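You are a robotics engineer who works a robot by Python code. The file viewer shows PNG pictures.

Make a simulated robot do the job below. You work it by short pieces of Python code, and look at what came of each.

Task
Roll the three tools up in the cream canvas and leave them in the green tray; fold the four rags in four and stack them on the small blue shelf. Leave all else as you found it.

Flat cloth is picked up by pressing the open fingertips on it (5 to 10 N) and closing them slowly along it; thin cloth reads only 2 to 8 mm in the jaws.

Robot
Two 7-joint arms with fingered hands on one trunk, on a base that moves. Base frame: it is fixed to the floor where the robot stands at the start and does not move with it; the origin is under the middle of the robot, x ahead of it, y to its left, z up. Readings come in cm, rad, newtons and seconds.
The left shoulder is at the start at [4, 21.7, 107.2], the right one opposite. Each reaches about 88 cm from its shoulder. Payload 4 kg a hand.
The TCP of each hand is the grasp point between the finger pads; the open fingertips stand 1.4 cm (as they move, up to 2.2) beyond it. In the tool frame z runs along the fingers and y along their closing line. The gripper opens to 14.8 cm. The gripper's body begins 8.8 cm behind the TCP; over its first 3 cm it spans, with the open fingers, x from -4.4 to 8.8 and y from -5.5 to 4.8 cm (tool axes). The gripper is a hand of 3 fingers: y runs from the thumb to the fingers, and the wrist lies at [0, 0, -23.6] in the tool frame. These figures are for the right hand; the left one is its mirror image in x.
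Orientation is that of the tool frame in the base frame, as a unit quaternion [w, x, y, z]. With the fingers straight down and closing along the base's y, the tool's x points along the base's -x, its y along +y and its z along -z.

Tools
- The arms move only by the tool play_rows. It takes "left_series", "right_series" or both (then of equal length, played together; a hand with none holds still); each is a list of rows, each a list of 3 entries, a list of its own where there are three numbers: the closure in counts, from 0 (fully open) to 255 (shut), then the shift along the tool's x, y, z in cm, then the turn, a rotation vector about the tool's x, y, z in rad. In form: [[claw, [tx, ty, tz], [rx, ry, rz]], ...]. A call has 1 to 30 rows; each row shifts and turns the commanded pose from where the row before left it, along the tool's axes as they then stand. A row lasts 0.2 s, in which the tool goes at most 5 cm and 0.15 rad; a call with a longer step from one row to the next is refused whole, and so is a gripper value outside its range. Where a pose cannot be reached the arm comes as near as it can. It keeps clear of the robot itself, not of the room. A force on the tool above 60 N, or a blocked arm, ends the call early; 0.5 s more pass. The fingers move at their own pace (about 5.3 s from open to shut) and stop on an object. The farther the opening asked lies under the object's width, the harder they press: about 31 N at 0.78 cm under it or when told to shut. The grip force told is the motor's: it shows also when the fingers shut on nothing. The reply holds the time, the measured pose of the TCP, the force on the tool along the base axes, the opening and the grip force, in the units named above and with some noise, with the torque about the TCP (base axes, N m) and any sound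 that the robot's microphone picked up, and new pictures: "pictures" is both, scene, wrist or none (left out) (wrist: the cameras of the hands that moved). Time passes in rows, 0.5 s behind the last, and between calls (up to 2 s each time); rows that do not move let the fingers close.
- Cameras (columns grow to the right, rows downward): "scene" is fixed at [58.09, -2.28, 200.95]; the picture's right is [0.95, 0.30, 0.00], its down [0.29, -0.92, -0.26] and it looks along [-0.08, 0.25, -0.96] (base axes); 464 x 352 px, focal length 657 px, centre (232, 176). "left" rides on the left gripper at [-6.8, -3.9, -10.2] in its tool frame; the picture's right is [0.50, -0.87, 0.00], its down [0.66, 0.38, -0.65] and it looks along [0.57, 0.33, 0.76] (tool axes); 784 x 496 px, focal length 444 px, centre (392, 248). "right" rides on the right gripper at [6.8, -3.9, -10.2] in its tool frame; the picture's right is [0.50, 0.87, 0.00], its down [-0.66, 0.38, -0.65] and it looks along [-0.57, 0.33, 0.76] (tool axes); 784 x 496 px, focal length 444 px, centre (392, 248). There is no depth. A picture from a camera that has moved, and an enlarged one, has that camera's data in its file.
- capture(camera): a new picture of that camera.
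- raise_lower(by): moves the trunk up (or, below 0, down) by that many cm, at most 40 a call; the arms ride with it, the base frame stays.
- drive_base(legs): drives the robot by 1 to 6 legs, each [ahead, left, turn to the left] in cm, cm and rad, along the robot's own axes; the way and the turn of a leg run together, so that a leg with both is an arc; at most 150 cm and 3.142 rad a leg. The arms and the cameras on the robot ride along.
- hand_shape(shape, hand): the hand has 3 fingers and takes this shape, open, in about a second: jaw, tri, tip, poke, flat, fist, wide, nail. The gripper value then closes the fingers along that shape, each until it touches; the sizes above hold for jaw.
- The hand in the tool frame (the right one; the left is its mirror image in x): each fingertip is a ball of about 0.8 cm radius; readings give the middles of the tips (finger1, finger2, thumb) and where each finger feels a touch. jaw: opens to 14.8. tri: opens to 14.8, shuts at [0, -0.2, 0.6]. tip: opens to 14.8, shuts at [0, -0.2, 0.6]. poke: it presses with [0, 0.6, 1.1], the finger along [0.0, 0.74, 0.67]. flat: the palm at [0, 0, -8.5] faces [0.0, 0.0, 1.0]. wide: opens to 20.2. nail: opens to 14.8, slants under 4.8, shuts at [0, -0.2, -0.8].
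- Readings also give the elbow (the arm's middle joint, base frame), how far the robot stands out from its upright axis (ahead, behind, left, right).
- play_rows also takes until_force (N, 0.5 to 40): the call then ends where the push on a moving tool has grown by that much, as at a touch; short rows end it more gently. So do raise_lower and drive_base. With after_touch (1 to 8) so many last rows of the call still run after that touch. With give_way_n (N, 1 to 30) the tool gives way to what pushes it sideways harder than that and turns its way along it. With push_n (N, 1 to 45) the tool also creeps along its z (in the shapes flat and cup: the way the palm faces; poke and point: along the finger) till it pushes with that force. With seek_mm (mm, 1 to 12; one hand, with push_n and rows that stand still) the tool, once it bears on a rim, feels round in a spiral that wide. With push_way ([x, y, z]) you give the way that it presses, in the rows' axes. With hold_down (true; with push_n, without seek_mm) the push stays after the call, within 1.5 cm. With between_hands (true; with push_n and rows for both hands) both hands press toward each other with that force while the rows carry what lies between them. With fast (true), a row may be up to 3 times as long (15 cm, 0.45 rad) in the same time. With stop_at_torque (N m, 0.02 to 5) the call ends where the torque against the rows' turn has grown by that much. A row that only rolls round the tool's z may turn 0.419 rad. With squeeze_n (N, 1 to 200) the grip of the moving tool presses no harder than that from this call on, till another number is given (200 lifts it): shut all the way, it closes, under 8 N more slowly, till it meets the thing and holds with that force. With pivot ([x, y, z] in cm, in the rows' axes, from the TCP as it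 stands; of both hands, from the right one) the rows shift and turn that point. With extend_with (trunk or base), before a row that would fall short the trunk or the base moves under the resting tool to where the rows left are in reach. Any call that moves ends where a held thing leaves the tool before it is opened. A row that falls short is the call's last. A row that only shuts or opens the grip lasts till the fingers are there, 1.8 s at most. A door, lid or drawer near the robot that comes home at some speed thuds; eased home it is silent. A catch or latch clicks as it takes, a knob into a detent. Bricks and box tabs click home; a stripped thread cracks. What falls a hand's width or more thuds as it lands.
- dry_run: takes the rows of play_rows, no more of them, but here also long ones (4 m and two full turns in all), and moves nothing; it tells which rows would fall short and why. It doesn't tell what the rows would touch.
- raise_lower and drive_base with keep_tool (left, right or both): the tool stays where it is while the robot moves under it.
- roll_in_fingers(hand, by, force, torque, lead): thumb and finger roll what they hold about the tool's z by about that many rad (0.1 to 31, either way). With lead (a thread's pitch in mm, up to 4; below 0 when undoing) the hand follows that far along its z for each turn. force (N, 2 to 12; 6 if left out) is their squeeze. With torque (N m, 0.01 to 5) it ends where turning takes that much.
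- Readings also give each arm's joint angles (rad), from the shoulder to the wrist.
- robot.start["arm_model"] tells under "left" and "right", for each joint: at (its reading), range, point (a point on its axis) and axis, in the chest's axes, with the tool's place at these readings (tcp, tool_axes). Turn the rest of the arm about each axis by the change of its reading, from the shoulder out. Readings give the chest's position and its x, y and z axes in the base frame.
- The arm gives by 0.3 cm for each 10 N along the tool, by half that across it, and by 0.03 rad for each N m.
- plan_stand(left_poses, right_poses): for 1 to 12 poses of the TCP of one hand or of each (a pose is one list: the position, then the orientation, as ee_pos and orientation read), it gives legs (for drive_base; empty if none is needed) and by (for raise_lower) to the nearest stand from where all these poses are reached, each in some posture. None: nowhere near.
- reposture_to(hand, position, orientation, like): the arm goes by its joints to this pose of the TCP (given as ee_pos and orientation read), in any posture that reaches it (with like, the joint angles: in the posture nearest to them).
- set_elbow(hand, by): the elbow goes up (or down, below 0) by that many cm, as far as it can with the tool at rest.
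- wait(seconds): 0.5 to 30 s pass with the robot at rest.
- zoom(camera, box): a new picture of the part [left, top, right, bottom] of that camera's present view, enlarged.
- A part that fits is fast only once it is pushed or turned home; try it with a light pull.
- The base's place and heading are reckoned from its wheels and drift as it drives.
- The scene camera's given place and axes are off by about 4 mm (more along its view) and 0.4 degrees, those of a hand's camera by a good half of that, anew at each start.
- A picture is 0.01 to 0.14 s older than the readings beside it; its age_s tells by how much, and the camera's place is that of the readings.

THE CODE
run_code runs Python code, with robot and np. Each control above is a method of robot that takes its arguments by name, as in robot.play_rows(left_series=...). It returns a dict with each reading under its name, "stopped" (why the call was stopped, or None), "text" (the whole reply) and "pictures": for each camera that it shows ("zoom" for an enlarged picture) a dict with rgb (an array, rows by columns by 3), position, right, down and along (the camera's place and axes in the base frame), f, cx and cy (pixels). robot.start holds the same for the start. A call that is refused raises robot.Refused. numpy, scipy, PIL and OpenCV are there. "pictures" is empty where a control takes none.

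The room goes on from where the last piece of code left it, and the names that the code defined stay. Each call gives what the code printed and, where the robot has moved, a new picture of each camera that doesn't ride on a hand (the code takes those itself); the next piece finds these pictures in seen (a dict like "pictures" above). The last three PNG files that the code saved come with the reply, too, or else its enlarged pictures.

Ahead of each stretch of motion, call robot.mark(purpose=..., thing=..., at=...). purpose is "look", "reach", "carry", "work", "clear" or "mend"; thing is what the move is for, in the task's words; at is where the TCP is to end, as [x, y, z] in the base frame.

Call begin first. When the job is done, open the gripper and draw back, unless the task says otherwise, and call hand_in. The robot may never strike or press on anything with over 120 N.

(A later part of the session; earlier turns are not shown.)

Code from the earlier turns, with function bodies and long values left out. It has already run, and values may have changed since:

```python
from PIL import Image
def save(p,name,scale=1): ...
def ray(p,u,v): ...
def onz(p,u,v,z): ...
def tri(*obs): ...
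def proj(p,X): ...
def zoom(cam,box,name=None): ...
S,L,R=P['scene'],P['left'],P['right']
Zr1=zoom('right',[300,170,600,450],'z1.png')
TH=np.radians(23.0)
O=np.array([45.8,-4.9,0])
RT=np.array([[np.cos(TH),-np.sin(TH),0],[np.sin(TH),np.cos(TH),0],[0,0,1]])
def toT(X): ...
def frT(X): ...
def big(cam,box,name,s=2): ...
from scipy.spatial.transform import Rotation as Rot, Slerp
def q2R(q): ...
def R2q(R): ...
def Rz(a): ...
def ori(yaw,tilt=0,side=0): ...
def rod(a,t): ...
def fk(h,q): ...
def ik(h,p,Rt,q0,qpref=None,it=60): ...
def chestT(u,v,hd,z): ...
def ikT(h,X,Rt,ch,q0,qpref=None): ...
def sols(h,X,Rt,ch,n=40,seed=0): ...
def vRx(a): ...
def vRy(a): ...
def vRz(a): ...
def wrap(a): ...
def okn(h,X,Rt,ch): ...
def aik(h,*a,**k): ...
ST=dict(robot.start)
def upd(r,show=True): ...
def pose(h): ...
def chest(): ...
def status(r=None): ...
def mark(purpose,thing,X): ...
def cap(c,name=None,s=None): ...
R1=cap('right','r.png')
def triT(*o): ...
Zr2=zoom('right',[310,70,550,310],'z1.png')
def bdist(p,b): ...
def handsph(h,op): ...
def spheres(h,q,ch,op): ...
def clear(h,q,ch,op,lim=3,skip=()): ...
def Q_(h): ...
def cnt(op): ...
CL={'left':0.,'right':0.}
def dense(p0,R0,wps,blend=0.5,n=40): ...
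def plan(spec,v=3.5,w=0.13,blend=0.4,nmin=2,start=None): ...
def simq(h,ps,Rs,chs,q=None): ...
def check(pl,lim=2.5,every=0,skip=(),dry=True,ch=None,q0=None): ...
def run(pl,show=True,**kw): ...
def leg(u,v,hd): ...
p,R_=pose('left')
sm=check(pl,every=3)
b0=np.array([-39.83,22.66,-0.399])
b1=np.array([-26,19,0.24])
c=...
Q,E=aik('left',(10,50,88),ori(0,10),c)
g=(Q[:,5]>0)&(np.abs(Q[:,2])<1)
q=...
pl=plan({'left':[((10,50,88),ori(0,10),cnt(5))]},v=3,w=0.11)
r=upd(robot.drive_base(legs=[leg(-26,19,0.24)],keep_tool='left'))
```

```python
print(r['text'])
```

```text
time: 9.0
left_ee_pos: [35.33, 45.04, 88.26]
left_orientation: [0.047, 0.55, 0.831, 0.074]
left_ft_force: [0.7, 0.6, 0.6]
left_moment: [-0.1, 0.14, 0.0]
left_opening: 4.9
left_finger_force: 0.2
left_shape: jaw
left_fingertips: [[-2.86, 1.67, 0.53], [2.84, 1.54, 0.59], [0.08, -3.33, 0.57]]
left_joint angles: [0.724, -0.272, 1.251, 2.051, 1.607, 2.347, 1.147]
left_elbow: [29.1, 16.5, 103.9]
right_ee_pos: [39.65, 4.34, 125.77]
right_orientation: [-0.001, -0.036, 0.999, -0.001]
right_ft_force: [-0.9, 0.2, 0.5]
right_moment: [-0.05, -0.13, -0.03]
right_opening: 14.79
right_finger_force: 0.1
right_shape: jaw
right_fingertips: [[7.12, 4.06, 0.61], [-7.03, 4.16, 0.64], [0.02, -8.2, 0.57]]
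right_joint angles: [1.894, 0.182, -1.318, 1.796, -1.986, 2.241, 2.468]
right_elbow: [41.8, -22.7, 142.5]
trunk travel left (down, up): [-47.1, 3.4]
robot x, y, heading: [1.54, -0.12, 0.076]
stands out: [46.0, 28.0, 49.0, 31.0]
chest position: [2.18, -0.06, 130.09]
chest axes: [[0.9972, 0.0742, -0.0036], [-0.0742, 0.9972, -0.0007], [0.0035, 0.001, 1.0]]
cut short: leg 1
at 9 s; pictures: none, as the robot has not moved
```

```python
pL,RL=pose('left')
for dz in(0,3):
  for c in [(chest()[0]+[0,0,dz],chest()[1]),chestT(-26,19,0.24,130+dz)]:
    Q,E=aik('left',pL,RL,c);g=(Q[:,5]>0)&(np.abs(Q[:,2]-0.4)<0.9)
    print(dz,c[0])
    for q,e in list(zip(Q[g],E[g]))[::2]: print('  ',q,e,clear('left',q,c,5))
```

```text
0 [-38.26  21.5  130.09]
   [ 0.13  1.16 -0.45  2.03 -2.72  1.67 -2.7 ] [-12.83  70.56 114.96] {'wallL': ('elbow', -15.8)}
   [ 0.08  1.11 -0.35  2.03 -2.77  1.74 -2.78] [-13.62  70.04 113.29] {'wallL': ('elbow', -15.3)}
   [0.02 0.58 0.2  2.03 2.75 2.48 2.58] [-18.03  59.12 100.  ] {'wallL': ('elbow', -4.3), 'handle': ('elbow', -10.3)}
   [0.06 0.45 0.3  2.03 2.48 2.66 2.28] [-18.12  55.27  97.95] {'wallL': ('elbow', -0.5), 'handle': ('elbow', -7.0)}
   [ 0.45 -0.12  0.9   2.03  1.56  2.77  1.2 ] [-12.17  33.29  98.01] {}
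   [ 0.53 -0.18  1.    2.03  1.58  2.63  1.2 ] [-10.68  30.81  99.49] {}
   [ 0.61 -0.23  1.1   2.03  1.6   2.5   1.19] [ -9.18  28.72 101.18] {}
   [ 0.69 -0.26  1.2   2.03  1.62  2.38  1.18] [ -7.68  26.97 103.03] {}
0 [-26  19 130]
   [ 0.35  0.48 -0.45  2.04  2.76  2.48  2.59] [-17.96  59.31 100.  ] {'wallL': ('elbow', -4.6), 'handle': ('elbow', -10.0)}
   [ 0.31  0.39 -0.35  2.04  2.57  2.61  2.38] [-18.08  56.62  98.48] {'wallL': ('elbow', -1.9), 'handle': ('elbow', -8.4)}
   [ 0.28  0.3  -0.25  2.04  2.34  2.75  2.13] [-17.98  53.57  97.16] {'wallL': ('elbow', 1.1), 'handle': ('elbow', -5.4)}
   [ 0.31 -0.33  0.35  2.04  1.54  2.8   1.18] [-12.19  33.52  97.76] {}
3 [-38.26  21.5  133.09]
   [ 0.1   1.11 -0.45  1.97 -2.76  1.62 -2.72] [-13.49  69.75 115.91] {'wallL': ('elbow', -15.0)}
   [ 0.05  1.05 -0.35  1.97 -2.81  1.7  -2.8 ] [-14.4   69.14 114.23] {'wallL': ('elbow', -14.4)}
   [0.01 0.47 0.25 1.97 2.7  2.39 2.51] [-19.4   56.25 101.04] {'wallL': ('elbow', -1.5), 'handle': ('elbow', -8.0)}
   [0.05 0.36 0.35 1.97 2.49 2.51 2.27] [-19.37  52.46  99.49] {'wallL': ('elbow', 2.3), 'handle': ('elbow', -4.2)}
   [0.1  0.25 0.45 1.97 2.29 2.61 2.04] [-18.96  48.56  98.5 ] {'handle': ('elbow', -0.2)}
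   [0.15 0.14 0.55 1.97 2.11 2.67 1.83] [-18.2   44.74  98.07] {}
   [0.22 0.05 0.65 1.97 1.97 2.67 1.67] [-17.17  41.14  98.16] {}
   [ 0.29 -0.03  0.75  1.97  1.88  2.64  1.55] [-15.94  37.85  98.7 ] {}
   [ 0.36 -0.1   0.85  1.97  1.83  2.57  1.47] [-14.57  34.91  99.6 ] {}
   [ 0.43 -0.16  0.95  1.97  1.8   2.49  1.41] [-13.11  32.34 100.8 ] {}
   [ 0.51 -0.21  1.05  1.97  1.78  2.4   1.37] [-11.6   30.13 102.22] {}
   [ 0.59 -0.25  1.15  1.97  1.77  2.31  1.33] [-10.07  28.26 103.81] {}
   [ 0.67 -0.28  1.25  1.97  1.76  2.22  1.3 ] [ -8.53  26.7  105.55] {}
3 [-26  19 133]
   [ 0.3   0.46 -0.45  1.98  2.81  2.32  2.65] [-19.18  58.43 102.12] {'wallL': ('elbow', -3.7), 'handle': ('elbow', -10.1)}
   [ 0.26  0.38 -0.35  1.98  2.66  2.42  2.48] [-19.37  55.79 100.71] {'wallL': ('elbow', -1.1), 'handle': ('elbow', -7.6)}
   [ 0.23  0.29 -0.25  1.98  2.5   2.51  2.29] [-19.34  52.82  99.51] {'wallL': ('elbow', 1.9), 'handle': ('elbow', -4.6)}
   [ 0.21  0.19 -0.15  1.98  2.33  2.6   2.09] [-19.04  49.57  98.6 ] {'handle': ('elbow', -1.3)}
   [ 0.2   0.08 -0.05  1.98  2.16  2.66  1.89] [-18.46  46.16  98.06] {'handle': ('elbow', 2.1)}
   [ 0.2  -0.02  0.05  1.98  2.02  2.69  1.72] [-17.59  42.71  97.95] {}
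   [ 0.21 -0.13  0.15  1.98  1.91  2.67  1.59] [-16.48  39.38  98.27] {}
   [ 0.23 -0.23  0.25  1.98  1.84  2.62  1.49] [-15.17  36.3   99.  ] {}
   [ 0.26 -0.32  0.35  1.98  1.8   2.55  1.43] [-13.75  33.55 100.05] {}
at 9 s; pictures: none, as the robot has not moved
```

```python
mark('reach','the three tools',(9.8,29.3,128.8))
r=upd(robot.raise_lower(by=3,keep_tool='left'))
ez=ST['left_elbow'][2]
r=upd(robot.set_elbow(hand='left',by=round(98.4-ez,1)))
```

```text
L p [ 9.93 50.01 88.18] z [ 0.17  0.   -0.98] y [ 0.98 -0.    0.17] open 4.93 grip 0.0 F [ 1.05 -0.34  1.3 ] elb [ -8.89  26.91 105.  ] q [ 0.65 -0.27  1.23  1.99  1.75  2.26  1.28]
R p [ -1.97  10.81 128.57] z [-0. -0. -1.] y [ 0.32  0.95 -0.  ] open 14.79 grip 0.0 F [-0.46  0.2  -0.4 ] elb [-10.54 -14.86 145.3 ] q [ 1.89  0.18 -1.32  1.8  -1.99  2.24  2.47]
t 10.4 base [-38.86  21.69] -0.327 chest z 133.03
L p [ 9.98 50.07 88.22] z [ 0.17  0.01 -0.98] y [0.98 0.   0.17] open 4.93 grip 0.1 F [0.46 0.57 1.2 ] elb [-15.86  37.36  98.6 ] q [ 0.29 -0.04  0.76  1.99  1.84  2.68  1.5 ]
R p [ -2.    10.93 128.63] z [-0. -0. -1.] y [ 0.32  0.95 -0.  ] open 14.79 grip 0.0 F [-0.25  0.43  0.  ] elb [-10.64 -14.82 145.3 ] q [ 1.89  0.18 -1.32  1.79 -1.98  2.24  2.47]
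t 11.8 base [-38.87  21.69] -0.327 chest z 132.95
at 12 s; pictures: scene
```

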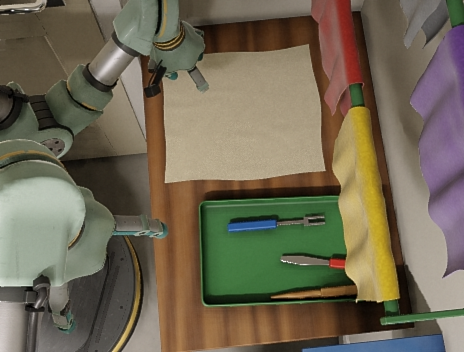

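```python
r=upd(robot.drive_base(legs=[leg(-26,19.5,0.24)],keep_tool='left'))
print(ST['stands out'])
R2=cap('right','r.png');L2=cap('left','l.png');S2=cap('scene')
```

```text
* cut short leg 1
L p [10.02 49.85 88.25] z [ 0.17  0.01 -0.98] y [ 0.98 -0.01  0.17] open 4.93 grip 0.0 F [0.22 0.78 0.6 ] elb [-14.97  35.36  99.1 ] q [ 0.29 -0.17  0.58  2.01  1.8   2.64  1.44]
R p [  5.08  18.41 128.65] z [-0. -0. -1.] y [ 0.08  1.   -0.  ] open 14.79 grip 0.0 F [ 0.06  0.41 -0.1 ] elb [  3.18  -8.63 145.4 ] q [ 1.89  0.18 -1.32  1.8  -1.99  2.24  2.47]
t 14.5 base [-33.28  20.09] -0.075 chest z 133.04
[46.0, 28.0, 40.0, 31.0]
at 14 s; pictures: scene, r.png, l.png
```

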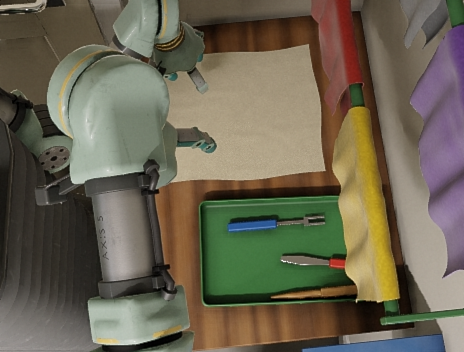

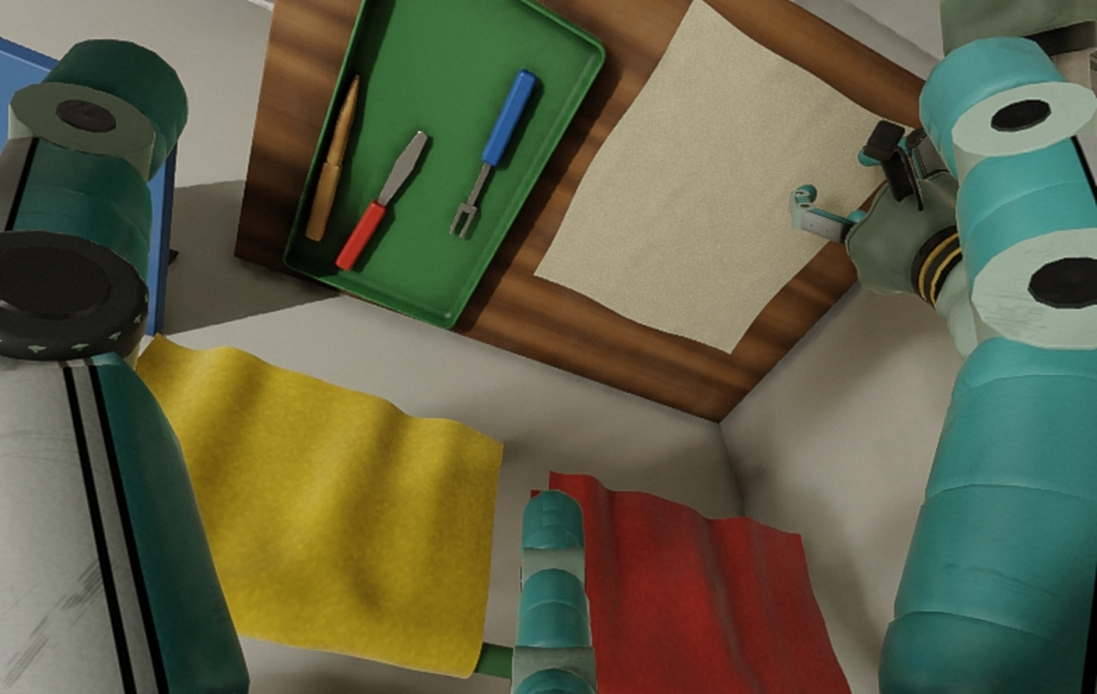

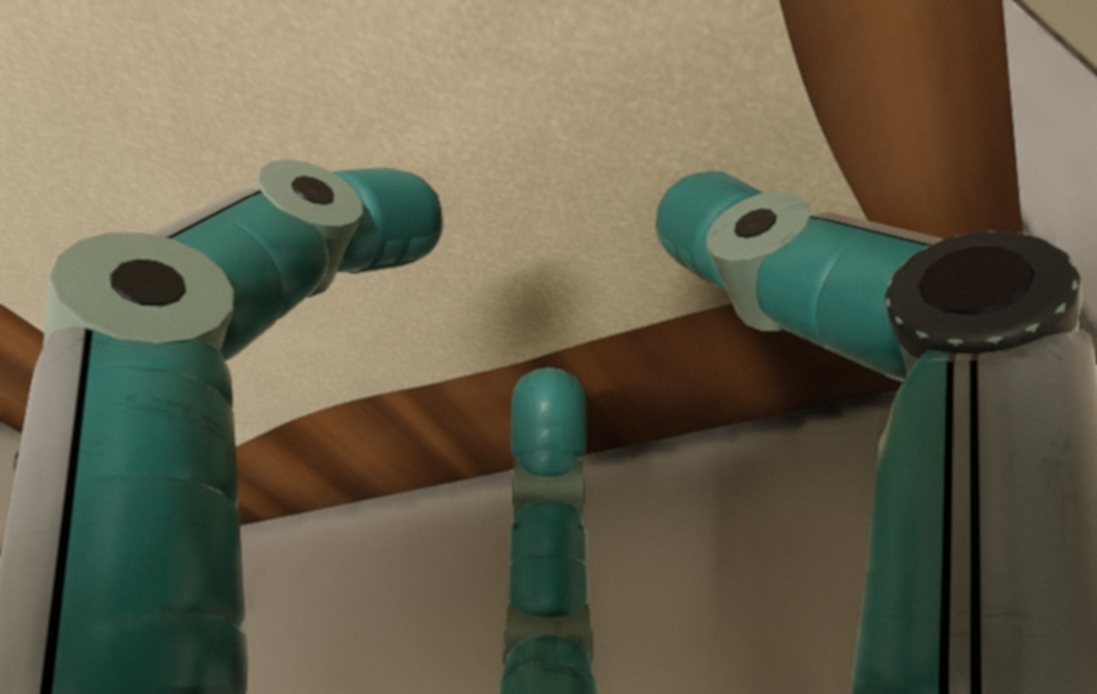

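```python
def relpose(p,R_,cA,cB):
    """pose in the world that has the same relation to chest cA as (p,R_) has to chest cB"""
    return cA[1]@cB[1].T@(p-cB[0])+cA[0],cA[1]@cB[1].T@R_
pL,RL=pose('left');cB=chestT(-26,19.5,0.24,133)
p2,R2_=relpose(pL,RL,chest(),cB);print(p2)
pl=plan({'left':[(p2,R2_)]},v=1.5);sm=check(pl,every=3)
Za=big('scene',[0,60,200,352],'z1.png')
print('rail',triT((S,712/2,214/2),(R2,480/1.4,660/1.4)))
for n,a,b in[('yellow FR',(R1,428,535),(R2,160,334)),('yellow FL',(R1,723,558),(R2,503,444)),('red FR',(R1,774,574),(R2,550,472)),('red BR',(R1,761,594),(R2,531,490)),('canvas FR',(R1,693,357),(R2,534,275)),('canvas NR',(R1,797,90),(R2,697,-2))]:
    print(n,triT((a[0],a[1]/1.4,a[2]/1.4),(b[0],b[1]/1.4,b[2]/1.4)))
for n,(u,v) in dict(cFR=(534,275),cFL=(731,353),tFL=(721,422),tFR=(235,256)).items(): print(n,toT(onz(R2,u/1.4,v/1.4,81.9)))
```

```text
[10.94 37.29 88.12]
   0 [ 0.3  -0.17  0.58  1.99  1.82  2.61  1.47] [-14.72  35.38  99.21] 0.01 {}
   3 [ 0.29 -0.22  0.52  2.    1.8   2.6   1.44] [-15.31  33.44  99.37] 0.0 {}
   6 [ 0.27 -0.28  0.44  2.    1.79  2.58  1.43] [-15.98  31.19  99.71] 0.0 {}
   9 [ 0.26 -0.33  0.36  1.99  1.79  2.54  1.43] [-16.59  29.1  100.19] 0.0 {}
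left 10 rows; end q [ 0.26 -0.34  0.35  1.98  1.79  2.53  1.43] elb [-16.69  28.77 100.28] maxerr 0.01 close: {}
dry: ['every row is in reach']
rail (array([ 30.53,  26.03, 124.53]), [0.36, 0.36])
yellow FR (array([ 30.31,   3.81, 109.18]), [0.03, 0.03])
yellow FL (array([ 30.57,  26.92, 109.38]), [0.08, 0.08])
red FR (array([ 30.92,  30.89, 110.31]), [0.13, 0.13])
red BR (array([ 32.07,  29.93, 111.43]), [0.15, 0.15])
canvas FR (array([33.37, 30.2 , 81.88]), [0.13, 0.13])
canvas NR (array([ 3.12, 31.12, 81.34]), [0.08, 0.08])
cFR [33.45 30.09 81.9 ]
cFL [33.55 56.53 81.9 ]
tFL [44.3  62.74 81.9 ]
tFR [44.93  0.09 81.9 ]
at 14 s; pictures: scene, z1.png
```

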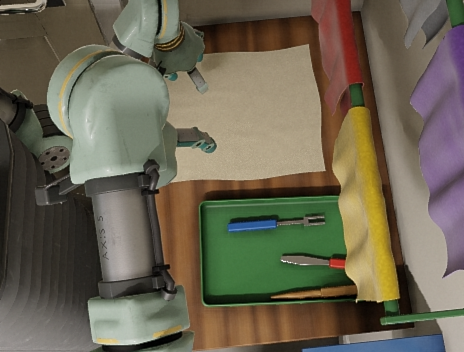

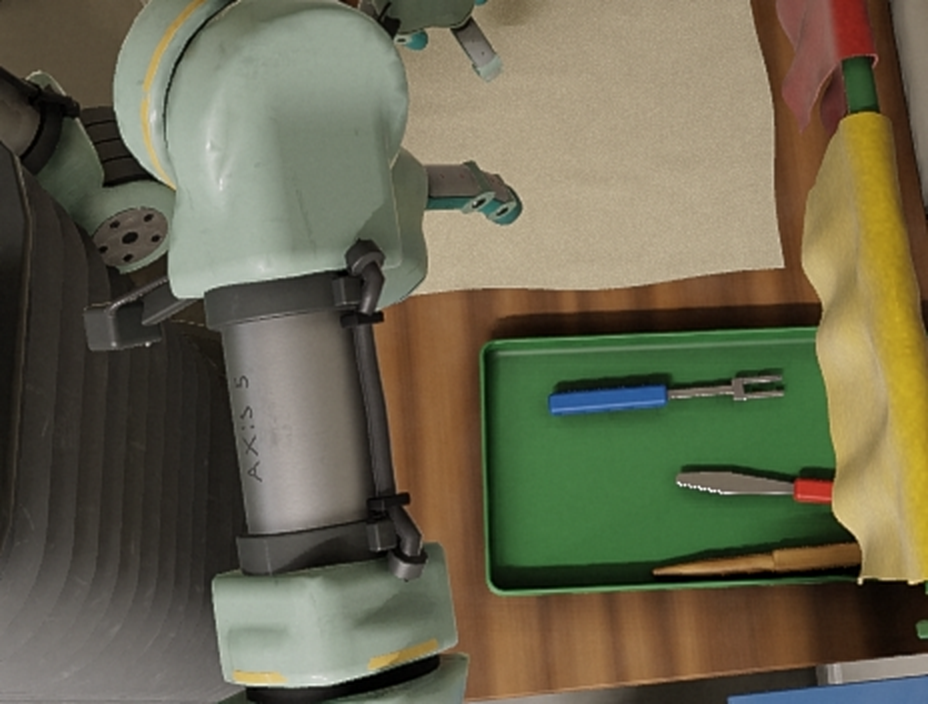

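```python
Zr4=zoom('right',[190,10,450,240],'z1.png')
save(Zr4,'z1.png',1.5);save(Zr2,'z2.png',1.5);save(Zr1,'z3.png',1.5)
```

```text
at 14 s; pictures: z1.png, z2.png, z3.png
```

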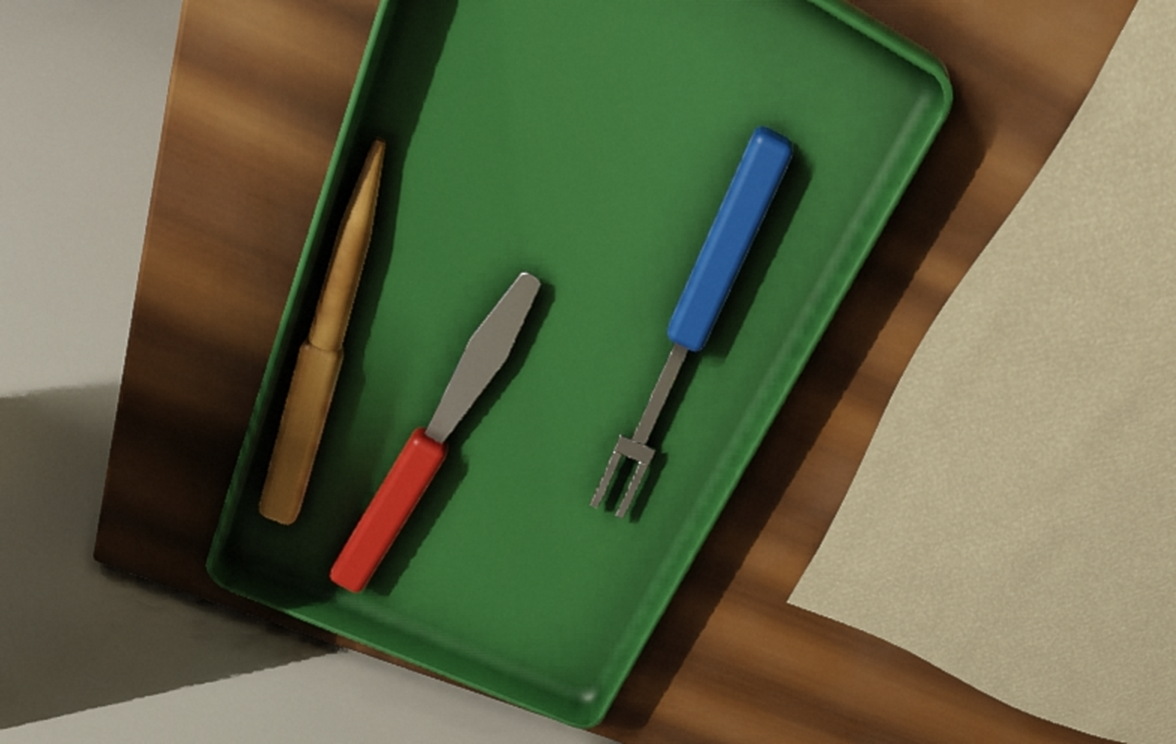

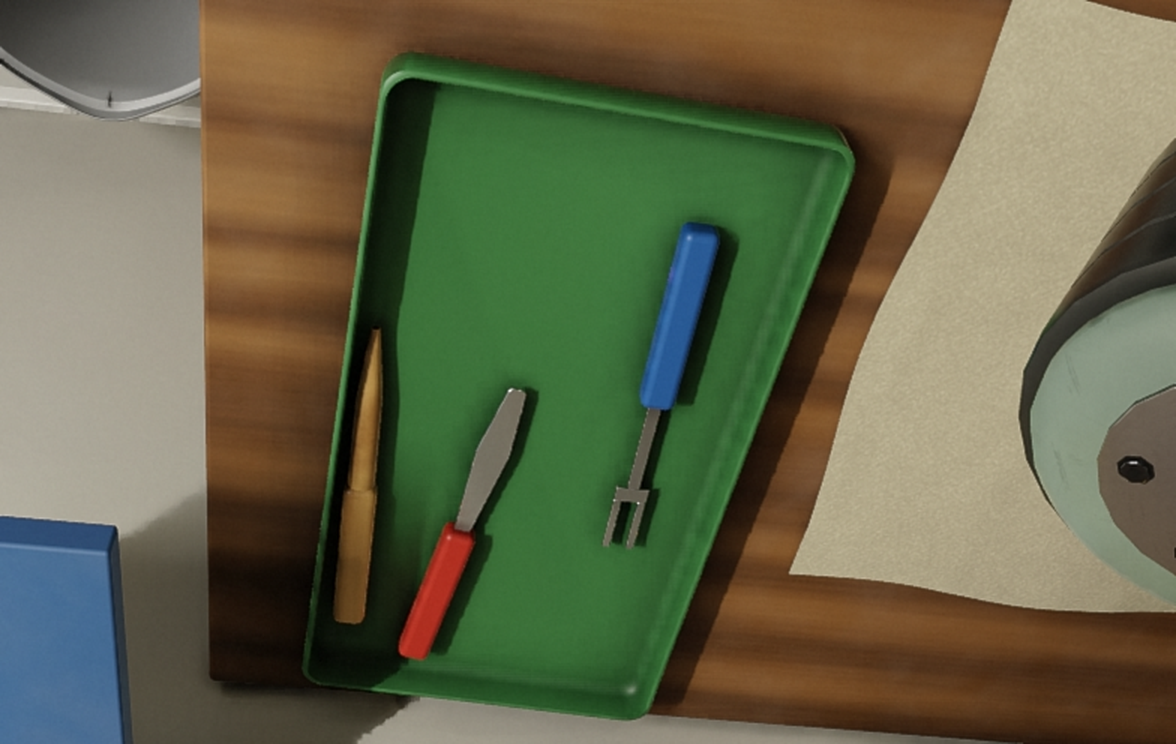

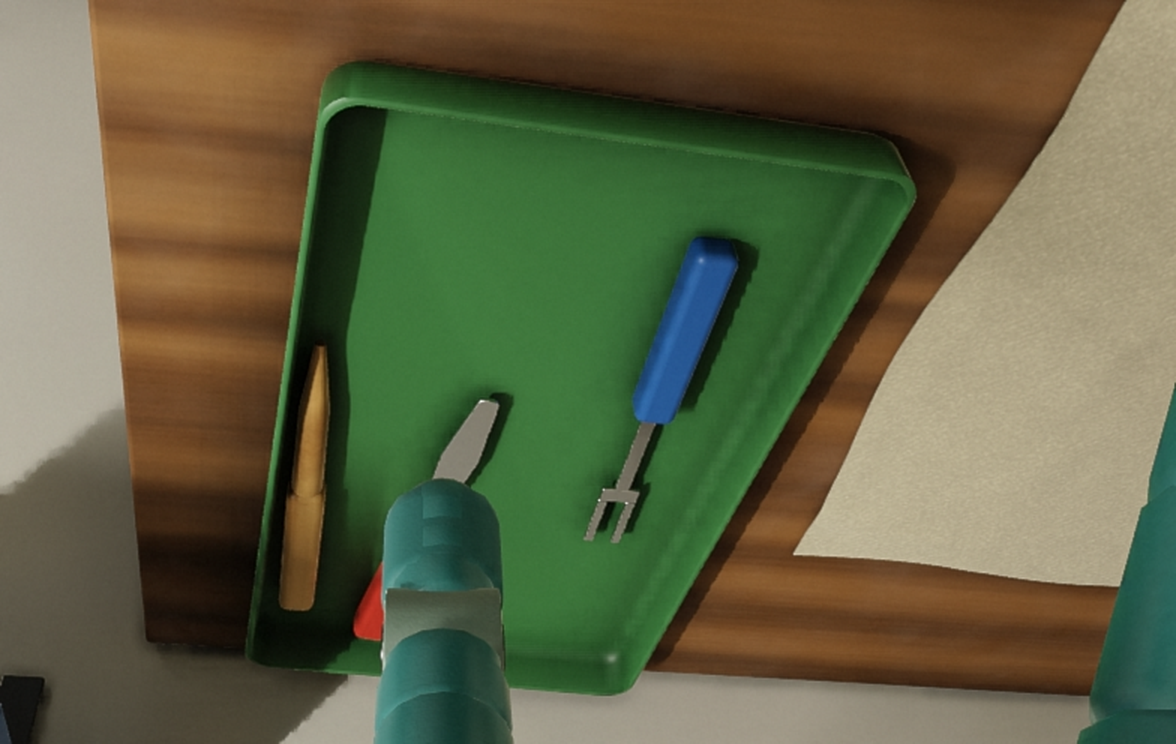

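```python
def T3(n,a,b,c):
    o=[(p,x[0]/1.5,x[1]/1.5) for p,x in zip((Zr4,Zr2,Zr1),(a,b,c)) if x]
    print(n,*triT(*o))
T3('fork cross',(635,449),(631,496),(619,497))
T3('fork tip',(607,511),(619,546),(602,541))
T3('blue end top',(771,141),(698,234),(711,257))
T3('blue neck top',(686,346),(655,405),(652,419))
T3('red tip',(529,276),(517,391),(488,403))
T3('red neck top',(428,442),(458,535),None)
T3('red end top',(346,584),(412,654),None)
T3('dib tip',(379,143),(377,330),(320,348))
T3('dib neck top',(319,352),(360,493),(304,496))
T3('dib end top',(277,517),(349,620),(296,607))
T3('canvas FR',(787,602),(789,573),(794,554))
T3('table FR',(95,557),(211,679),(147,639))
T3('tray FR rim',(209,574),(305,676),(248,657))
T3('tray FL rim',(596,726),(641,717),(626,692))
T3('tray NL rim',(949,87),(850,152),(911,184))
T3('tray NR rim',None,(389,80),(332,107))
for n,(u,v) in dict(rimR1=(340,130),rimR2=(285,305),rimR3=(240,465),dibA=(301,347),dibB=(340,352),redA=(413,434),redB=(445,446),bluA=(669,338),bluB=(704,348)).items(): print(n,toT(onz(Zr4,u/1.5,v/1.5,84.3 if 'rim' in n else 83.3)))
```

```text
fork cross [28.07 20.64 83.36] [0.09, 0.07, 0.02]
fork tip [31.44 20.65 83.26] [0.16, 0.15, 0.02]
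blue end top [13.99 20.7  83.54] [0.08, 0.12, 0.04]
blue neck top [22.78 20.79 83.4 ] [0.07, 0.12, 0.05]
red tip [22.76 14.28 83.32] [0.15, 0.11, 0.04]
red neck top [31.45 12.57 83.47] [0.09, 0.09]
red end top [40.28 11.08 83.18] [0.1, 0.1]
dib tip [20.28  7.7  83.39] [0.14, 0.13, 0.02]
dib neck top [29.38  7.54 83.47] [0.14, 0.12, 0.02]
dib end top [37.74  7.57 83.64] [0.12, 0.1, 0.02]
canvas FR [33.15 30.12 82.12] [0.14, 0.1, 0.05]
table FR [44.9   0.13 81.76] [0.12, 0.08, 0.05]
tray FR rim [41.67  5.47 84.11] [0.12, 0.09, 0.02]
tray FL rim [42.35 24.02 84.42] [0.03, 0.04, 0.06]
tray NL rim [ 9.29 25.56 84.61] [0.11, 0.12, 0.03]
tray NR rim [ 8.38  7.46 84.74] [0.03, 0.03]
rimR1 [20.17  6.32 84.3 ]
rimR2 [27.61  5.89 84.3 ]
rimR3 [35.47  5.62 84.3 ]
dibA [29.65  6.68 83.3 ]
dibB [29.19  8.16 83.3 ]
redA [31.52 11.81 83.3 ]
redB [31.49 13.19 83.3 ]
bluA [22.89 20.07 83.3 ]
bluB [22.68 21.52 83.3 ]
at 14 s; pictures: none, as the robot has not moved
```

```python
cB=chestT(-26.5,19.5,0.24,133)
tg=(np.array([9,51.5,86.5]),ori(0,5))
Q,E=aik('left',*tg,cB,q3=np.linspace(-.5,.5,21));g=Q[:,5]>0
for q,e in zip(Q[g],E[g]): print(q,e,clear('left',q,cB,5))
qL=Q[g][np.argmin(abs(E[g][:,1]-44))]
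for t in np.linspace(0,1,5):
    q=Q_('left')*(1-t)+qL*t;s=spheres('left',q,chest(),5);print(s[3],clear('left',q,chest(),5))
hov=(np.array([19,20.7,93]),ori(90,0))
pl=plan({'right':[(*relpose(*hov,chest(),cB),cnt(3.5))]});sm=check(pl,every=3)
qR=sm['right'][-1][0]
# whole tool phase
st={'right':hov}
wp=[((20.8,20.7,83.8),ori(90,5)),((19,25,92),ori(110,5)),((21,40,90),ori(180,0,5)),((25,41.5,83.5),ori(180,0,5)),((20,36,92),ori(160,0,5)),((22,14,89),ori(85,10)),((33,12.3,84),ori(80,10)),((22,14,87),ori(85,10)),((19,25,92),ori(110,5)),((22,45,84),ori(180,0,10))]
pl2=plan({'right':wp},start=st);check(pl2,every=4,dry=False,ch=cB,q0={'right':qR});
```

```text
[ 0.32  0.45 -0.45  1.88  2.81  2.36  2.59] [-18.91  58.77 102.25] {'wallL': ('elbow', -4.1), 'handle': ('elbow', -10.0)}
[ 0.3   0.41 -0.4   1.88  2.73  2.41  2.5 ] [-19.01  57.56 101.57] {'wallL': ('elbow', -2.9), 'handle': ('elbow', -9.4)}
[ 0.28  0.37 -0.35  1.88  2.65  2.45  2.42] [-19.06  56.28 100.93] {'wallL': ('elbow', -1.6), 'handle': ('elbow', -8.1)}
[ 0.27  0.33 -0.3   1.88  2.57  2.5   2.33] [-19.06  54.93 100.34] {'wallL': ('elbow', -0.2), 'handle': ('elbow', -6.7)}
[ 0.26  0.29 -0.25  1.88  2.48  2.55  2.23] [-19.    53.51  99.8 ] {'wallL': ('elbow', 1.2), 'handle': ('elbow', -5.3)}
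[ 0.25  0.24 -0.2   1.88  2.39  2.6   2.13] [-18.89  52.03  99.33] {'wallL': ('elbow', 2.7), 'handle': ('elbow', -3.8)}
[ 0.24  0.19 -0.15  1.88  2.3   2.64  2.04] [-18.71  50.5   98.93] {'handle': ('elbow', -2.3)}
[ 0.23  0.15 -0.1   1.88  2.21  2.67  1.94] [-18.46  48.93  98.62] {'handle': ('elbow', -0.7)}
[ 0.23  0.1  -0.05  1.88  2.13  2.7   1.85] [-18.15  47.34  98.4 ] {'handle': ('elbow', 0.9)}
[0.23 0.05 0.   1.88 2.05 2.72 1.76] [-17.77  45.74  98.27] {'handle': ('elbow', 2.5)}
[ 0.23 -0.    0.05  1.88  1.98  2.73  1.68] [-17.33  44.14  98.24] {}
[ 0.23 -0.05  0.1   1.88  1.92  2.73  1.62] [-16.83  42.57  98.31] {}
[ 0.24 -0.1   0.15  1.88  1.87  2.71  1.56] [-16.28  41.04  98.48] {}
[ 0.25 -0.15  0.2   1.88  1.83  2.69  1.52] [-15.68  39.56  98.74] {}
[ 0.26 -0.19  0.25  1.88  1.8   2.66  1.48] [-15.05  38.14  99.08] {}
[ 0.27 -0.24  0.3   1.88  1.78  2.62  1.45] [-14.39  36.8   99.5 ] {}
[ 0.28 -0.28  0.35  1.88  1.76  2.58  1.42] [-13.7   35.53  99.99] {}
[ 0.3  -0.32  0.4   1.88  1.75  2.53  1.4 ] [-13.    34.34 100.54] {}
[ 0.32 -0.36  0.45  1.88  1.73  2.49  1.38] [-12.28  33.25 101.14] {}
[ 9.74 49.86 88.59] {}
[11.33 47.31 88.73] {}
[12.11 44.53 88.41] {}
[12.03 41.69 87.62] {}
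[11.1  38.97 86.38] {}
   0 [ 1.89  0.18 -1.33  1.78 -1.99  2.24  2.45] [  3.21  -8.55 145.25] 0.01 {}
   3 [ 1.72  0.26 -1.39  1.9  -2.09  2.14  2.55] [  4.11 -11.63 139.16] 0.0 {}
   6 [ 1.54  0.36 -1.49  1.95 -2.24  2.02  2.61] [  3.57 -14.95 132.28] 0.0 {}
   9 [ 1.36  0.43 -1.58  1.9  -2.37  1.87  2.63] [  1.78 -17.43 125.97] 0.0 {}
   12 [ 1.21  0.47 -1.61  1.77 -2.45  1.73  2.61] [ -0.22 -18.51 121.15] 0.0 {}
right 12 rows; end q [ 1.21  0.47 -1.61  1.77 -2.45  1.73  2.61] elb [ -0.22 -18.51 121.15] maxerr 0.01 close: {}
dry: ['every row is in reach']
   0 [ 1.21  0.47 -1.61  1.77 -2.45  1.73  2.61] [ 16.23  -6.7  121.22] 0.0 {}
   4 [ 1.15  0.39 -1.69  1.67 -2.56  1.61  2.53] [ 15.57  -4.07 118.61] 0.0 {}
   8 [ 1.27  0.25 -1.75  1.59 -2.41  1.56  2.09] [ 16.95   1.46 122.1 ] 0.0 {}
   12 [ 1.29  0.09 -1.79  1.34 -2.24  1.43  1.53] [ 16.24   7.25 122.6 ] 0.0 {}
   16 [ 1.23 -0.13 -1.81  0.85 -2.06  1.33  0.9 ] [ 12.79  14.68 120.47] 0.02 {'ragsLow': ('wrist', -0.3)}
   20 [ 1.31  0.13 -1.79  1.37 -2.18  1.4   1.51] [ 16.7    5.76 123.08] 0.0 {'ragsLow': ('wrist', 2.0)}
   24 [ 1.27  0.33 -1.76  1.64 -2.4   1.47  2.1 ] [ 17.03  -1.68 122.16] 0.0 {}
   28 [ 1.19  0.52 -1.72  1.78 -2.58  1.55  2.57] [ 15.59  -8.7  120.58] 0.0 {}
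   32 [ 1.11  0.59 -1.63  1.56 -2.55  1.44  2.63] [ 14.16 -11.22 118.79] 0.0 {'ragsLow': ('wrist', -1.7)}
   36 [ 1.15  0.56 -1.7   1.79 -2.64  1.57  2.71] [ 14.72 -10.28 119.43] 0.0 {}
   40 [ 1.25  0.28 -1.76  1.62 -2.45  1.57  2.31] [ 16.83   0.2  121.55] 0.0 {}
   44 [ 1.23  0.09 -1.79  1.33 -2.31  1.36  1.77] [ 15.59   6.89 120.46] 0.0 {}
   48 [ 1.15 -0.2  -1.78  0.73 -2.05  1.21  0.96] [ 10.8   16.55 118.39] 0.02 {'ragsLow': ('wrist', 1.1)}
right 49 rows; end q [ 1.13 -0.26 -1.77  0.6  -2.01  1.21  0.81] elb [  9.4   18.47 118.11] maxerr 0.02 close: {'ragsLow': ('wrist', -3.3, 33)}
at 14 s; pictures: scene
```

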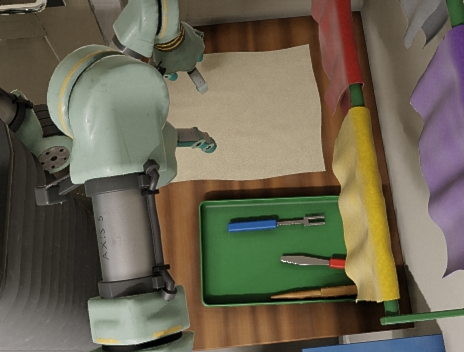

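```python
def repost(h,p,R_,like=None):
    kw={} if like is None else {'like':[float(x) for x in like]}
    return upd(robot.reposture_to(hand=h,position=[float(x) for x in frT(p)],orientation=R2q(RT@R_),**kw))
mark('reach','the three tools',hov[0])
r=repost('left',*relpose(*tg,chest(),cB),like=qL)
pl=plan({'right':[(*relpose(*hov,chest(),cB),cnt(3.5))]});r=run(pl)
print(clear('left',Q_('left'),cB,5,6),clear('right',Q_('right'),cB,3.5,6))
```

```text
L p [10.95 39.03 86.4 ] z [ 0.08 -0.02 -1.  ] y [ 0.95 -0.31  0.08] open 4.93 grip 0.2 F [0.04 0.85 1.3 ] elb [-16.52  39.39  98.2 ] q [ 0.22 -0.03  0.07  1.9   1.89  2.79  1.6 ]
R p [  5.12  18.38 128.65] z [-0.  0. -1.] y [0.08 1.   0.  ] open 14.79 grip 0.2 F [0.21 0.24 0.  ] elb [  3.18  -8.63 145.4 ] q [ 1.89  0.18 -1.32  1.8  -1.99  2.24  2.47]
t 16.1 base [-33.29  20.09] -0.077 chest z 133.06
  * right joints allow a turn about the tool's z of [0.698, -5.934]
L p [10.96 38.97 86.43] z [ 0.07 -0.02 -1.  ] y [ 0.95 -0.31  0.08] open 4.93 grip 0.2 F [0.13 0.81 1.2 ] elb [-16.52  39.39  98.2 ] q [ 0.22 -0.03  0.07  1.9   1.89  2.79  1.6 ]
R p [10.71  6.6  93.03] z [-0.01  0.   -1.  ] y [0.31 0.95 0.  ] open 3.6 grip 0.0 F [-0.07  0.35  0.6 ] elb [ -0.36 -18.75 121.3 ] q [ 1.22  0.48 -1.61  1.8  -2.46  1.74  2.62]
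t 19.8 base [-33.29  20.09] -0.077 chest z 133.05
{'wallL': ('wrist', 5.0), 'handle': ('elbow', 5.0)} {'ragsLow': ('wrist', 4.1)}
at 20 s; pictures: scene
```

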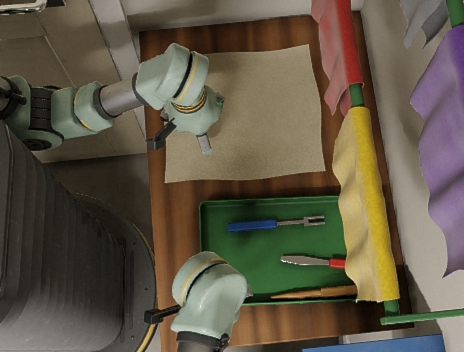

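```python
r=upd(robot.drive_base(legs=[leg(-26.5,19.5,0.24)]))
print(ST['stands out'])
R3=cap('right','r.png');L3=cap('left','l.png');S3=cap('scene')
Image.fromarray(np.hstack([S['rgb'][:,290:],S3['rgb'][:,290:]])).resize((696,704),Image.LANCZOS).save('s.png')
```

```text
L p [ 9.57 51.15 86.41] z [ 0.08  0.   -1.  ] y [ 1.   -0.    0.08] open 4.93 grip 0.1 F [-0.53  0.55  0.7 ] elb [-16.69  42.83  98.2 ] q [ 0.22 -0.03  0.08  1.9   1.9   2.77  1.6 ]
R p [19.48 20.29 93.08] z [-0.01 -0.   -1.  ] y [-0.  1. -0.] open 3.6 grip 0.0 F [-0.3   0.56 -0.2 ] elb [ 16.9   -7.28 121.3 ] q [ 1.22  0.48 -1.61  1.8  -2.46  1.74  2.62]
t 22.1 base [-25.99  19.27] 0.246 chest z 133.05
[51.0, 28.0, 28.0, 42.0]
at 22 s; pictures: scene, r.png, l.png, s.png
```

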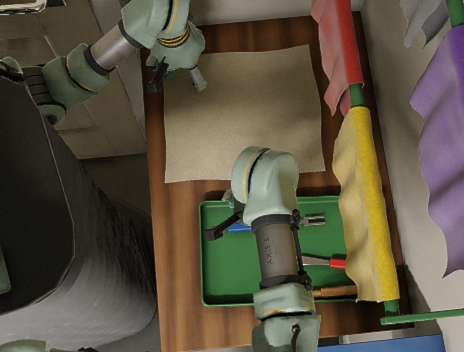

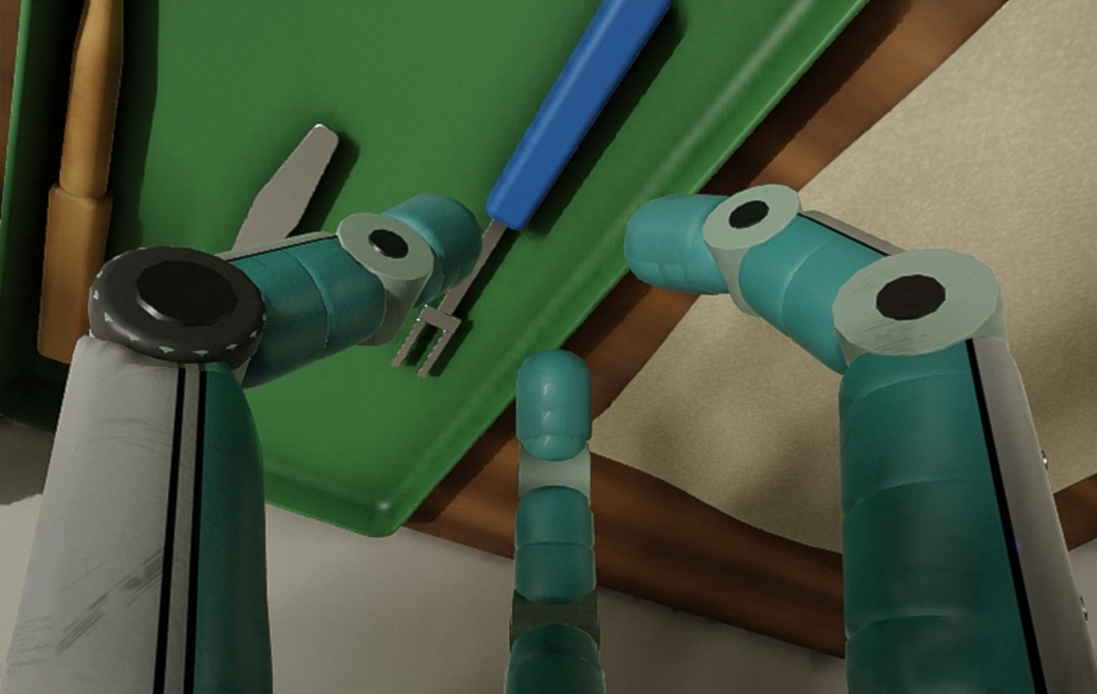

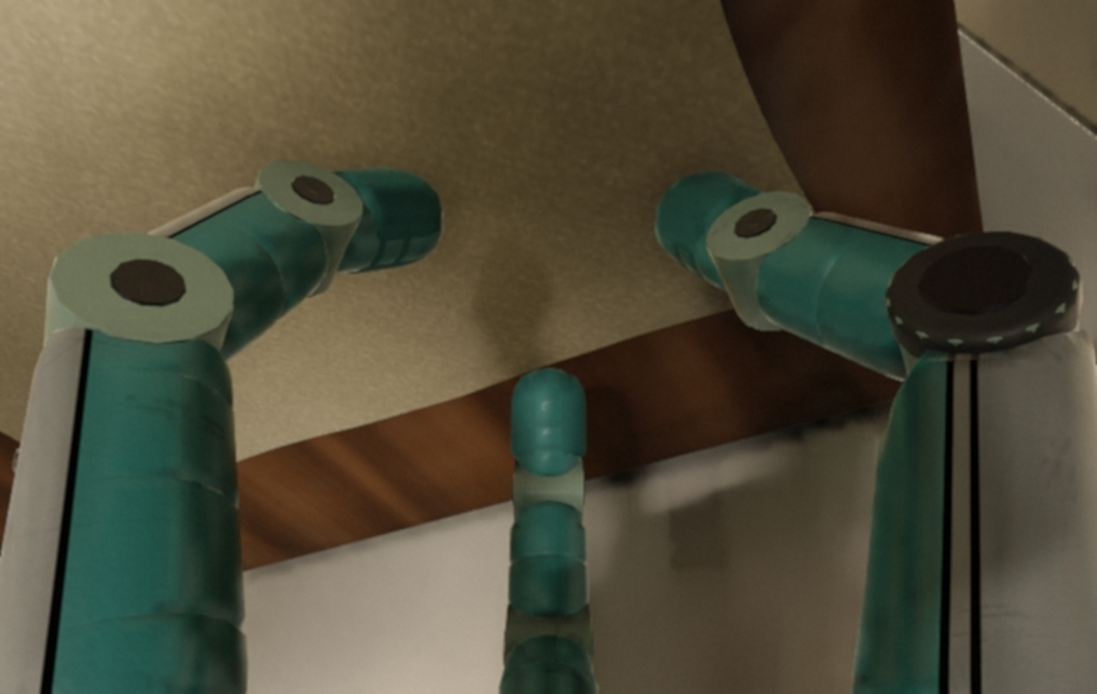

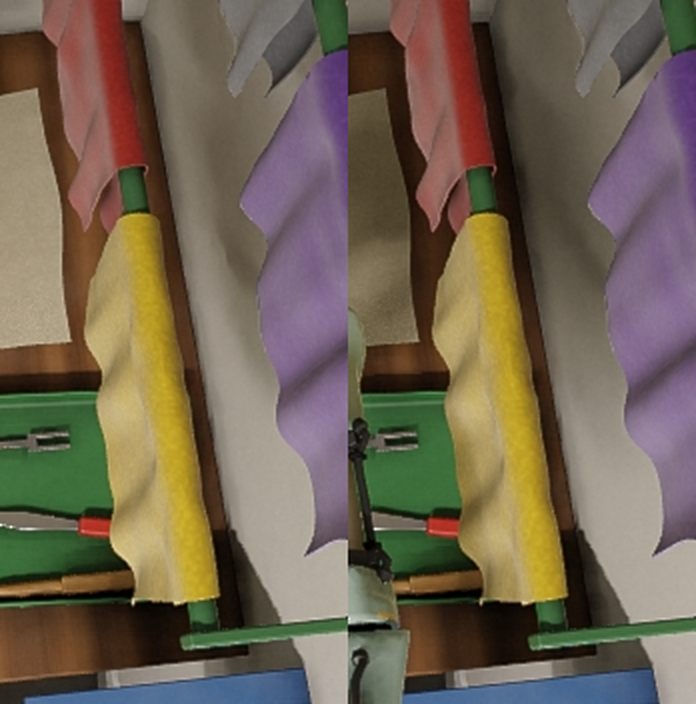

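```python
for n,(u,v),X,z in[('cross',(439,319),(28.07,20.64),83.36),('forktip',(410,371),(31.44,20.65),83.26),('redtip',(326,128),(22.76,14.28),83.32),('dibneck',(80,198),(29.38,7.54),83.6),('blueneck',(505,224),(22.78,20.79),83.6),('trayFL',(390,535),(42.35,24.02),84.4)]:
    print(n,toT(onz(R3,u/1.4,v/1.4,z)),X)
print(triT((R3,439/1.4,319/1.4),(Zr1,619/1.5,497/1.5)),triT((R3,326/1.4,128/1.4),(Zr1,488/1.5,403/1.5)))
for u,v in[(960,28),(980,230),(243,571),(890,400)]: print('table edge',toT(onz(L3,u/1.4,v/1.4,81.9)))
for u,v in[(722,0),(810,210),(240,460),(730,312)]: print('canvas edge',toT(onz(L3,u/1.4,v/1.4,82)))
print(ST['right_fingertips'])
```

```text
cross [28.4  20.3  83.36] (28.07, 20.64)
forktip [31.78 20.39 83.26] (31.44, 20.65)
redtip [23.01 13.97 83.32] (22.76, 14.28)
dibneck [29.52  7.38 83.6 ] (29.38, 7.54)
blueneck [23.07 20.56 83.6 ] (22.78, 20.79)
trayFL [42.52 23.75 84.4 ] (42.35, 24.02)
(array([28.45, 20.55, 83.16]), [0.23, 0.23]) (array([22.87, 14.15, 83.36]), [0.2, 0.2])
table edge [ 0.38 51.59 81.9 ]
table edge [ 0.53 56.94 81.9 ]
table edge [34.7 62.3 81.9]
table edge [ 3.65 62.57 81.9 ]
canvas edge [ 4.39 48.73 82.  ]
canvas edge [ 4.1  54.34 82.  ]
canvas edge [26.75 55.37 82.  ]
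canvas edge [ 6.95 56.65 82.  ]
[[2.19, 1.32, 0.5], [-2.19, 1.35, 0.6], [0.06, -2.49, 0.54]]
at 22 s; pictures: none, as the robot has not moved
```

```python
O=O+RT@np.array([0.25,-0.25,0])
def rowsT(h,d,n,c=None):
    R_=pose(h)[1];t=R_.T@np.array(d,float)/n
    return [[int(round(CL[h] if c is None else c)),[float(x) for x in t],[0,0,0]] for i in range(n)]
def play(show=True,**kw):
    r=robot.play_rows(**kw)
    for h in('left','right'):
        if h+'_series' in kw: CL[h]=kw[h+'_series'][-1][0]
    return upd(r,show)
mark('reach','blue hand fork',(20.3,21.35,83.7))
pl=plan({'right':[((20.3,21.4,88),ori(90),cnt(4.6)),((20.3,21.4,84.9),ori(90))]},v=2.5);check(pl)
r=run(pl)
p=cap('right','r.png');print(ST['right_fingertips'])
```

```text
right 5 rows; end q [ 1.08  0.4  -1.63  1.56 -2.5   1.58  2.57] elb [ 14.92  -4.82 116.46] maxerr 0.02 close: {'ragsLow': ('wrist', 2.3, 4)}
dry: ['every row is in reach']
  * right joints allow a turn about the tool's z of [0.698, -5.934]
L p [ 9.36 51.42 86.39] z [ 0.08  0.   -1.  ] y [ 1.   -0.    0.08] open 4.93 grip 0.0 F [-0.88  0.48  0.4 ] elb [-16.85  43.04  98.2 ] q [ 0.22 -0.03  0.08  1.9   1.9   2.77  1.6 ]
R p [20.37 21.43 84.86] z [ 0. -0. -1.] y [-0.  1. -0.] open 4.68 grip 0.1 F [0.01 0.54 0.7 ] elb [ 14.91  -4.99 116.5 ] q [ 1.07  0.41 -1.63  1.58 -2.52  1.59  2.58]
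t 23.6 base [-26.25  19.52] 0.246 chest z 133.05
[[2.72, 1.63, 0.55], [-2.7, 1.54, 0.56], [0.02, -3.12, 0.56]]
at 24 s; pictures: scene, r.png
```

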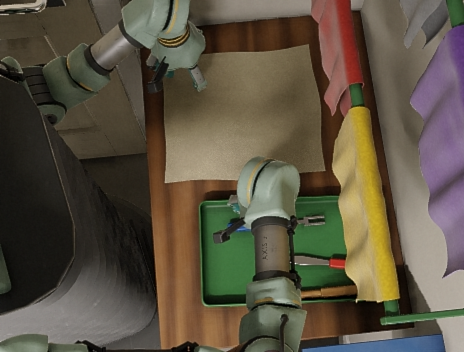

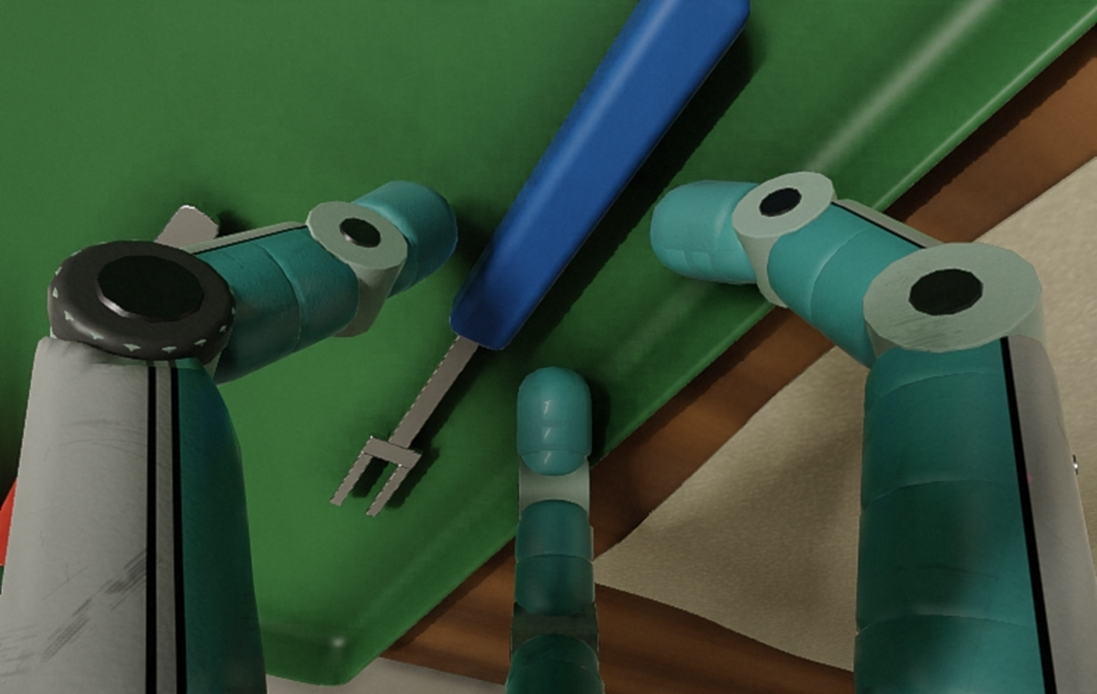

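```python
r=play(right_series=rowsT('right',(0,0,-2.1),7),until_force=3)
print([l for l in r['text'].split('\n') if 'touch' in l or 'stop' in l])
```

```text
STOPPED: stopped in row 6 (right hand): the force on the tool changed by as much as was asked; the commanded pose now lies on the row's line, as far along as the tool got
  * right_touch [[2.57, 1.47, 1.45], [-2.56, 1.47, 1.51], None]
  * right joints allow a turn about the tool's z of [0.698, -5.934]
  * stopped in row 6 (right hand) the force on the tool changed by as much as was asked; the commanded pose now lies on the row's line, as far along as the tool got
L p [ 9.42 51.43 86.37] z [ 0.08  0.   -1.  ] y [ 1.   -0.    0.08] open 4.93 grip 0.1 F [-0.38  0.38  0.5 ] elb [-16.85  43.04  98.2 ] q [ 0.22 -0.03  0.08  1.9   1.9   2.77  1.6 ]
R p [20.34 21.43 83.93] z [ 0.  0. -1.] y [-0.  1.  0.] open 4.59 grip 0.0 F [-0.29  0.34  2.3 ] elb [ 14.63  -4.87 115.9 ] q [ 1.06  0.41 -1.62  1.56 -2.52  1.58  2.57]
t 25.2 base [-26.25  19.52] 0.246 chest z 133.05
['right_touch: [[2.57, 1.47, 1.45], [-2.56, 1.47, 1.51], -]', "stopped in row 6 (right hand): the force on the tool changed by as much as was asked; the commanded pose now lies on the row's line, as far along as the tool got"]
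at 25 s; pictures: scene
```

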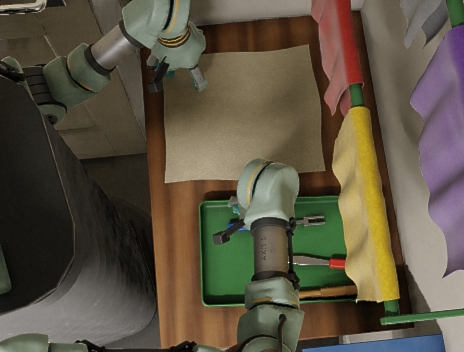

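```python
Z0=[0,0,0]
def st2(r):
    for k in r:
        if 'touch' in k or 'sound' in k or 'mean' in k: print('  ',k,r[k])
_status=status
def status(r=None,hands=('left','right')):
    if r is not None and r.get('stopped'): print('STOPPED:',r['stopped'])
    if r is not None:
        for k in r:
            if k not in robot.start and k not in('pictures','text') and 'joints allow' not in k and not k.startswith('stopped'): print('  *',k,r[k])
    for h in hands:
        p,R_=pose(h)
        print(h[0].upper(),'p',p,'z',R_[:,2],'y',R_[:,1],'open',ST[h+'_opening'],'grip',ST[h+'_finger_force'],'F',RT.T@np.array(ST[h+'_ft_force']),'elb',toT(ST[h+'_elbow']).round(0),'q',np.array(ST[h+'_joint angles']))
    b=ST['robot x, y, heading'];print('t',ST['time'],'base',toT([b[0],b[1],0])[:2],round(b[2]-TH,3),'chest z',ST['chest position'][2])
r=play(right_series=[[cnt(4.6),[0,-0.1,-0.12],Z0],[255,Z0,Z0],[255,Z0,Z0],[255,Z0,Z0]],squeeze_n=15)
p=cap('right','r.png');print(ST['right_fingertips'])
```

```text
* left_mean force [-0.63, 0.24, 0.77]
  * right_mean force [-0.07, 0.16, 0.15]
  * right_touch [[0.38, 0.21, 0.57], [-0.5, 0.24, 0.52], [0.07, -1.41, 0.54]]
L p [ 9.36 51.42 86.38] z [ 0.08  0.   -1.  ] y [ 1.   -0.    0.08] open 4.93 grip 0.1 F [-0.51  0.33  0.6 ] elb [-17.  43.  98.] q [ 0.22 -0.03  0.08  1.9   1.9   2.77  1.6 ]
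R p [20.32 21.32 83.99] z [ 0. -0. -1.] y [-0.  1. -0.] open 1.8 grip 15.8 F [0.04 0.09 0.3 ] elb [ 15.  -5. 116.] q [ 1.06  0.41 -1.63  1.57 -2.52  1.58  2.57]
t 28.1 base [-26.24  19.52] 0.246 chest z 133.05
[[0.55, 0.65, 0.41], [-0.67, 0.55, 0.28], [-0.03, -2.01, 0.62]]
at 28 s; pictures: scene, r.png
```

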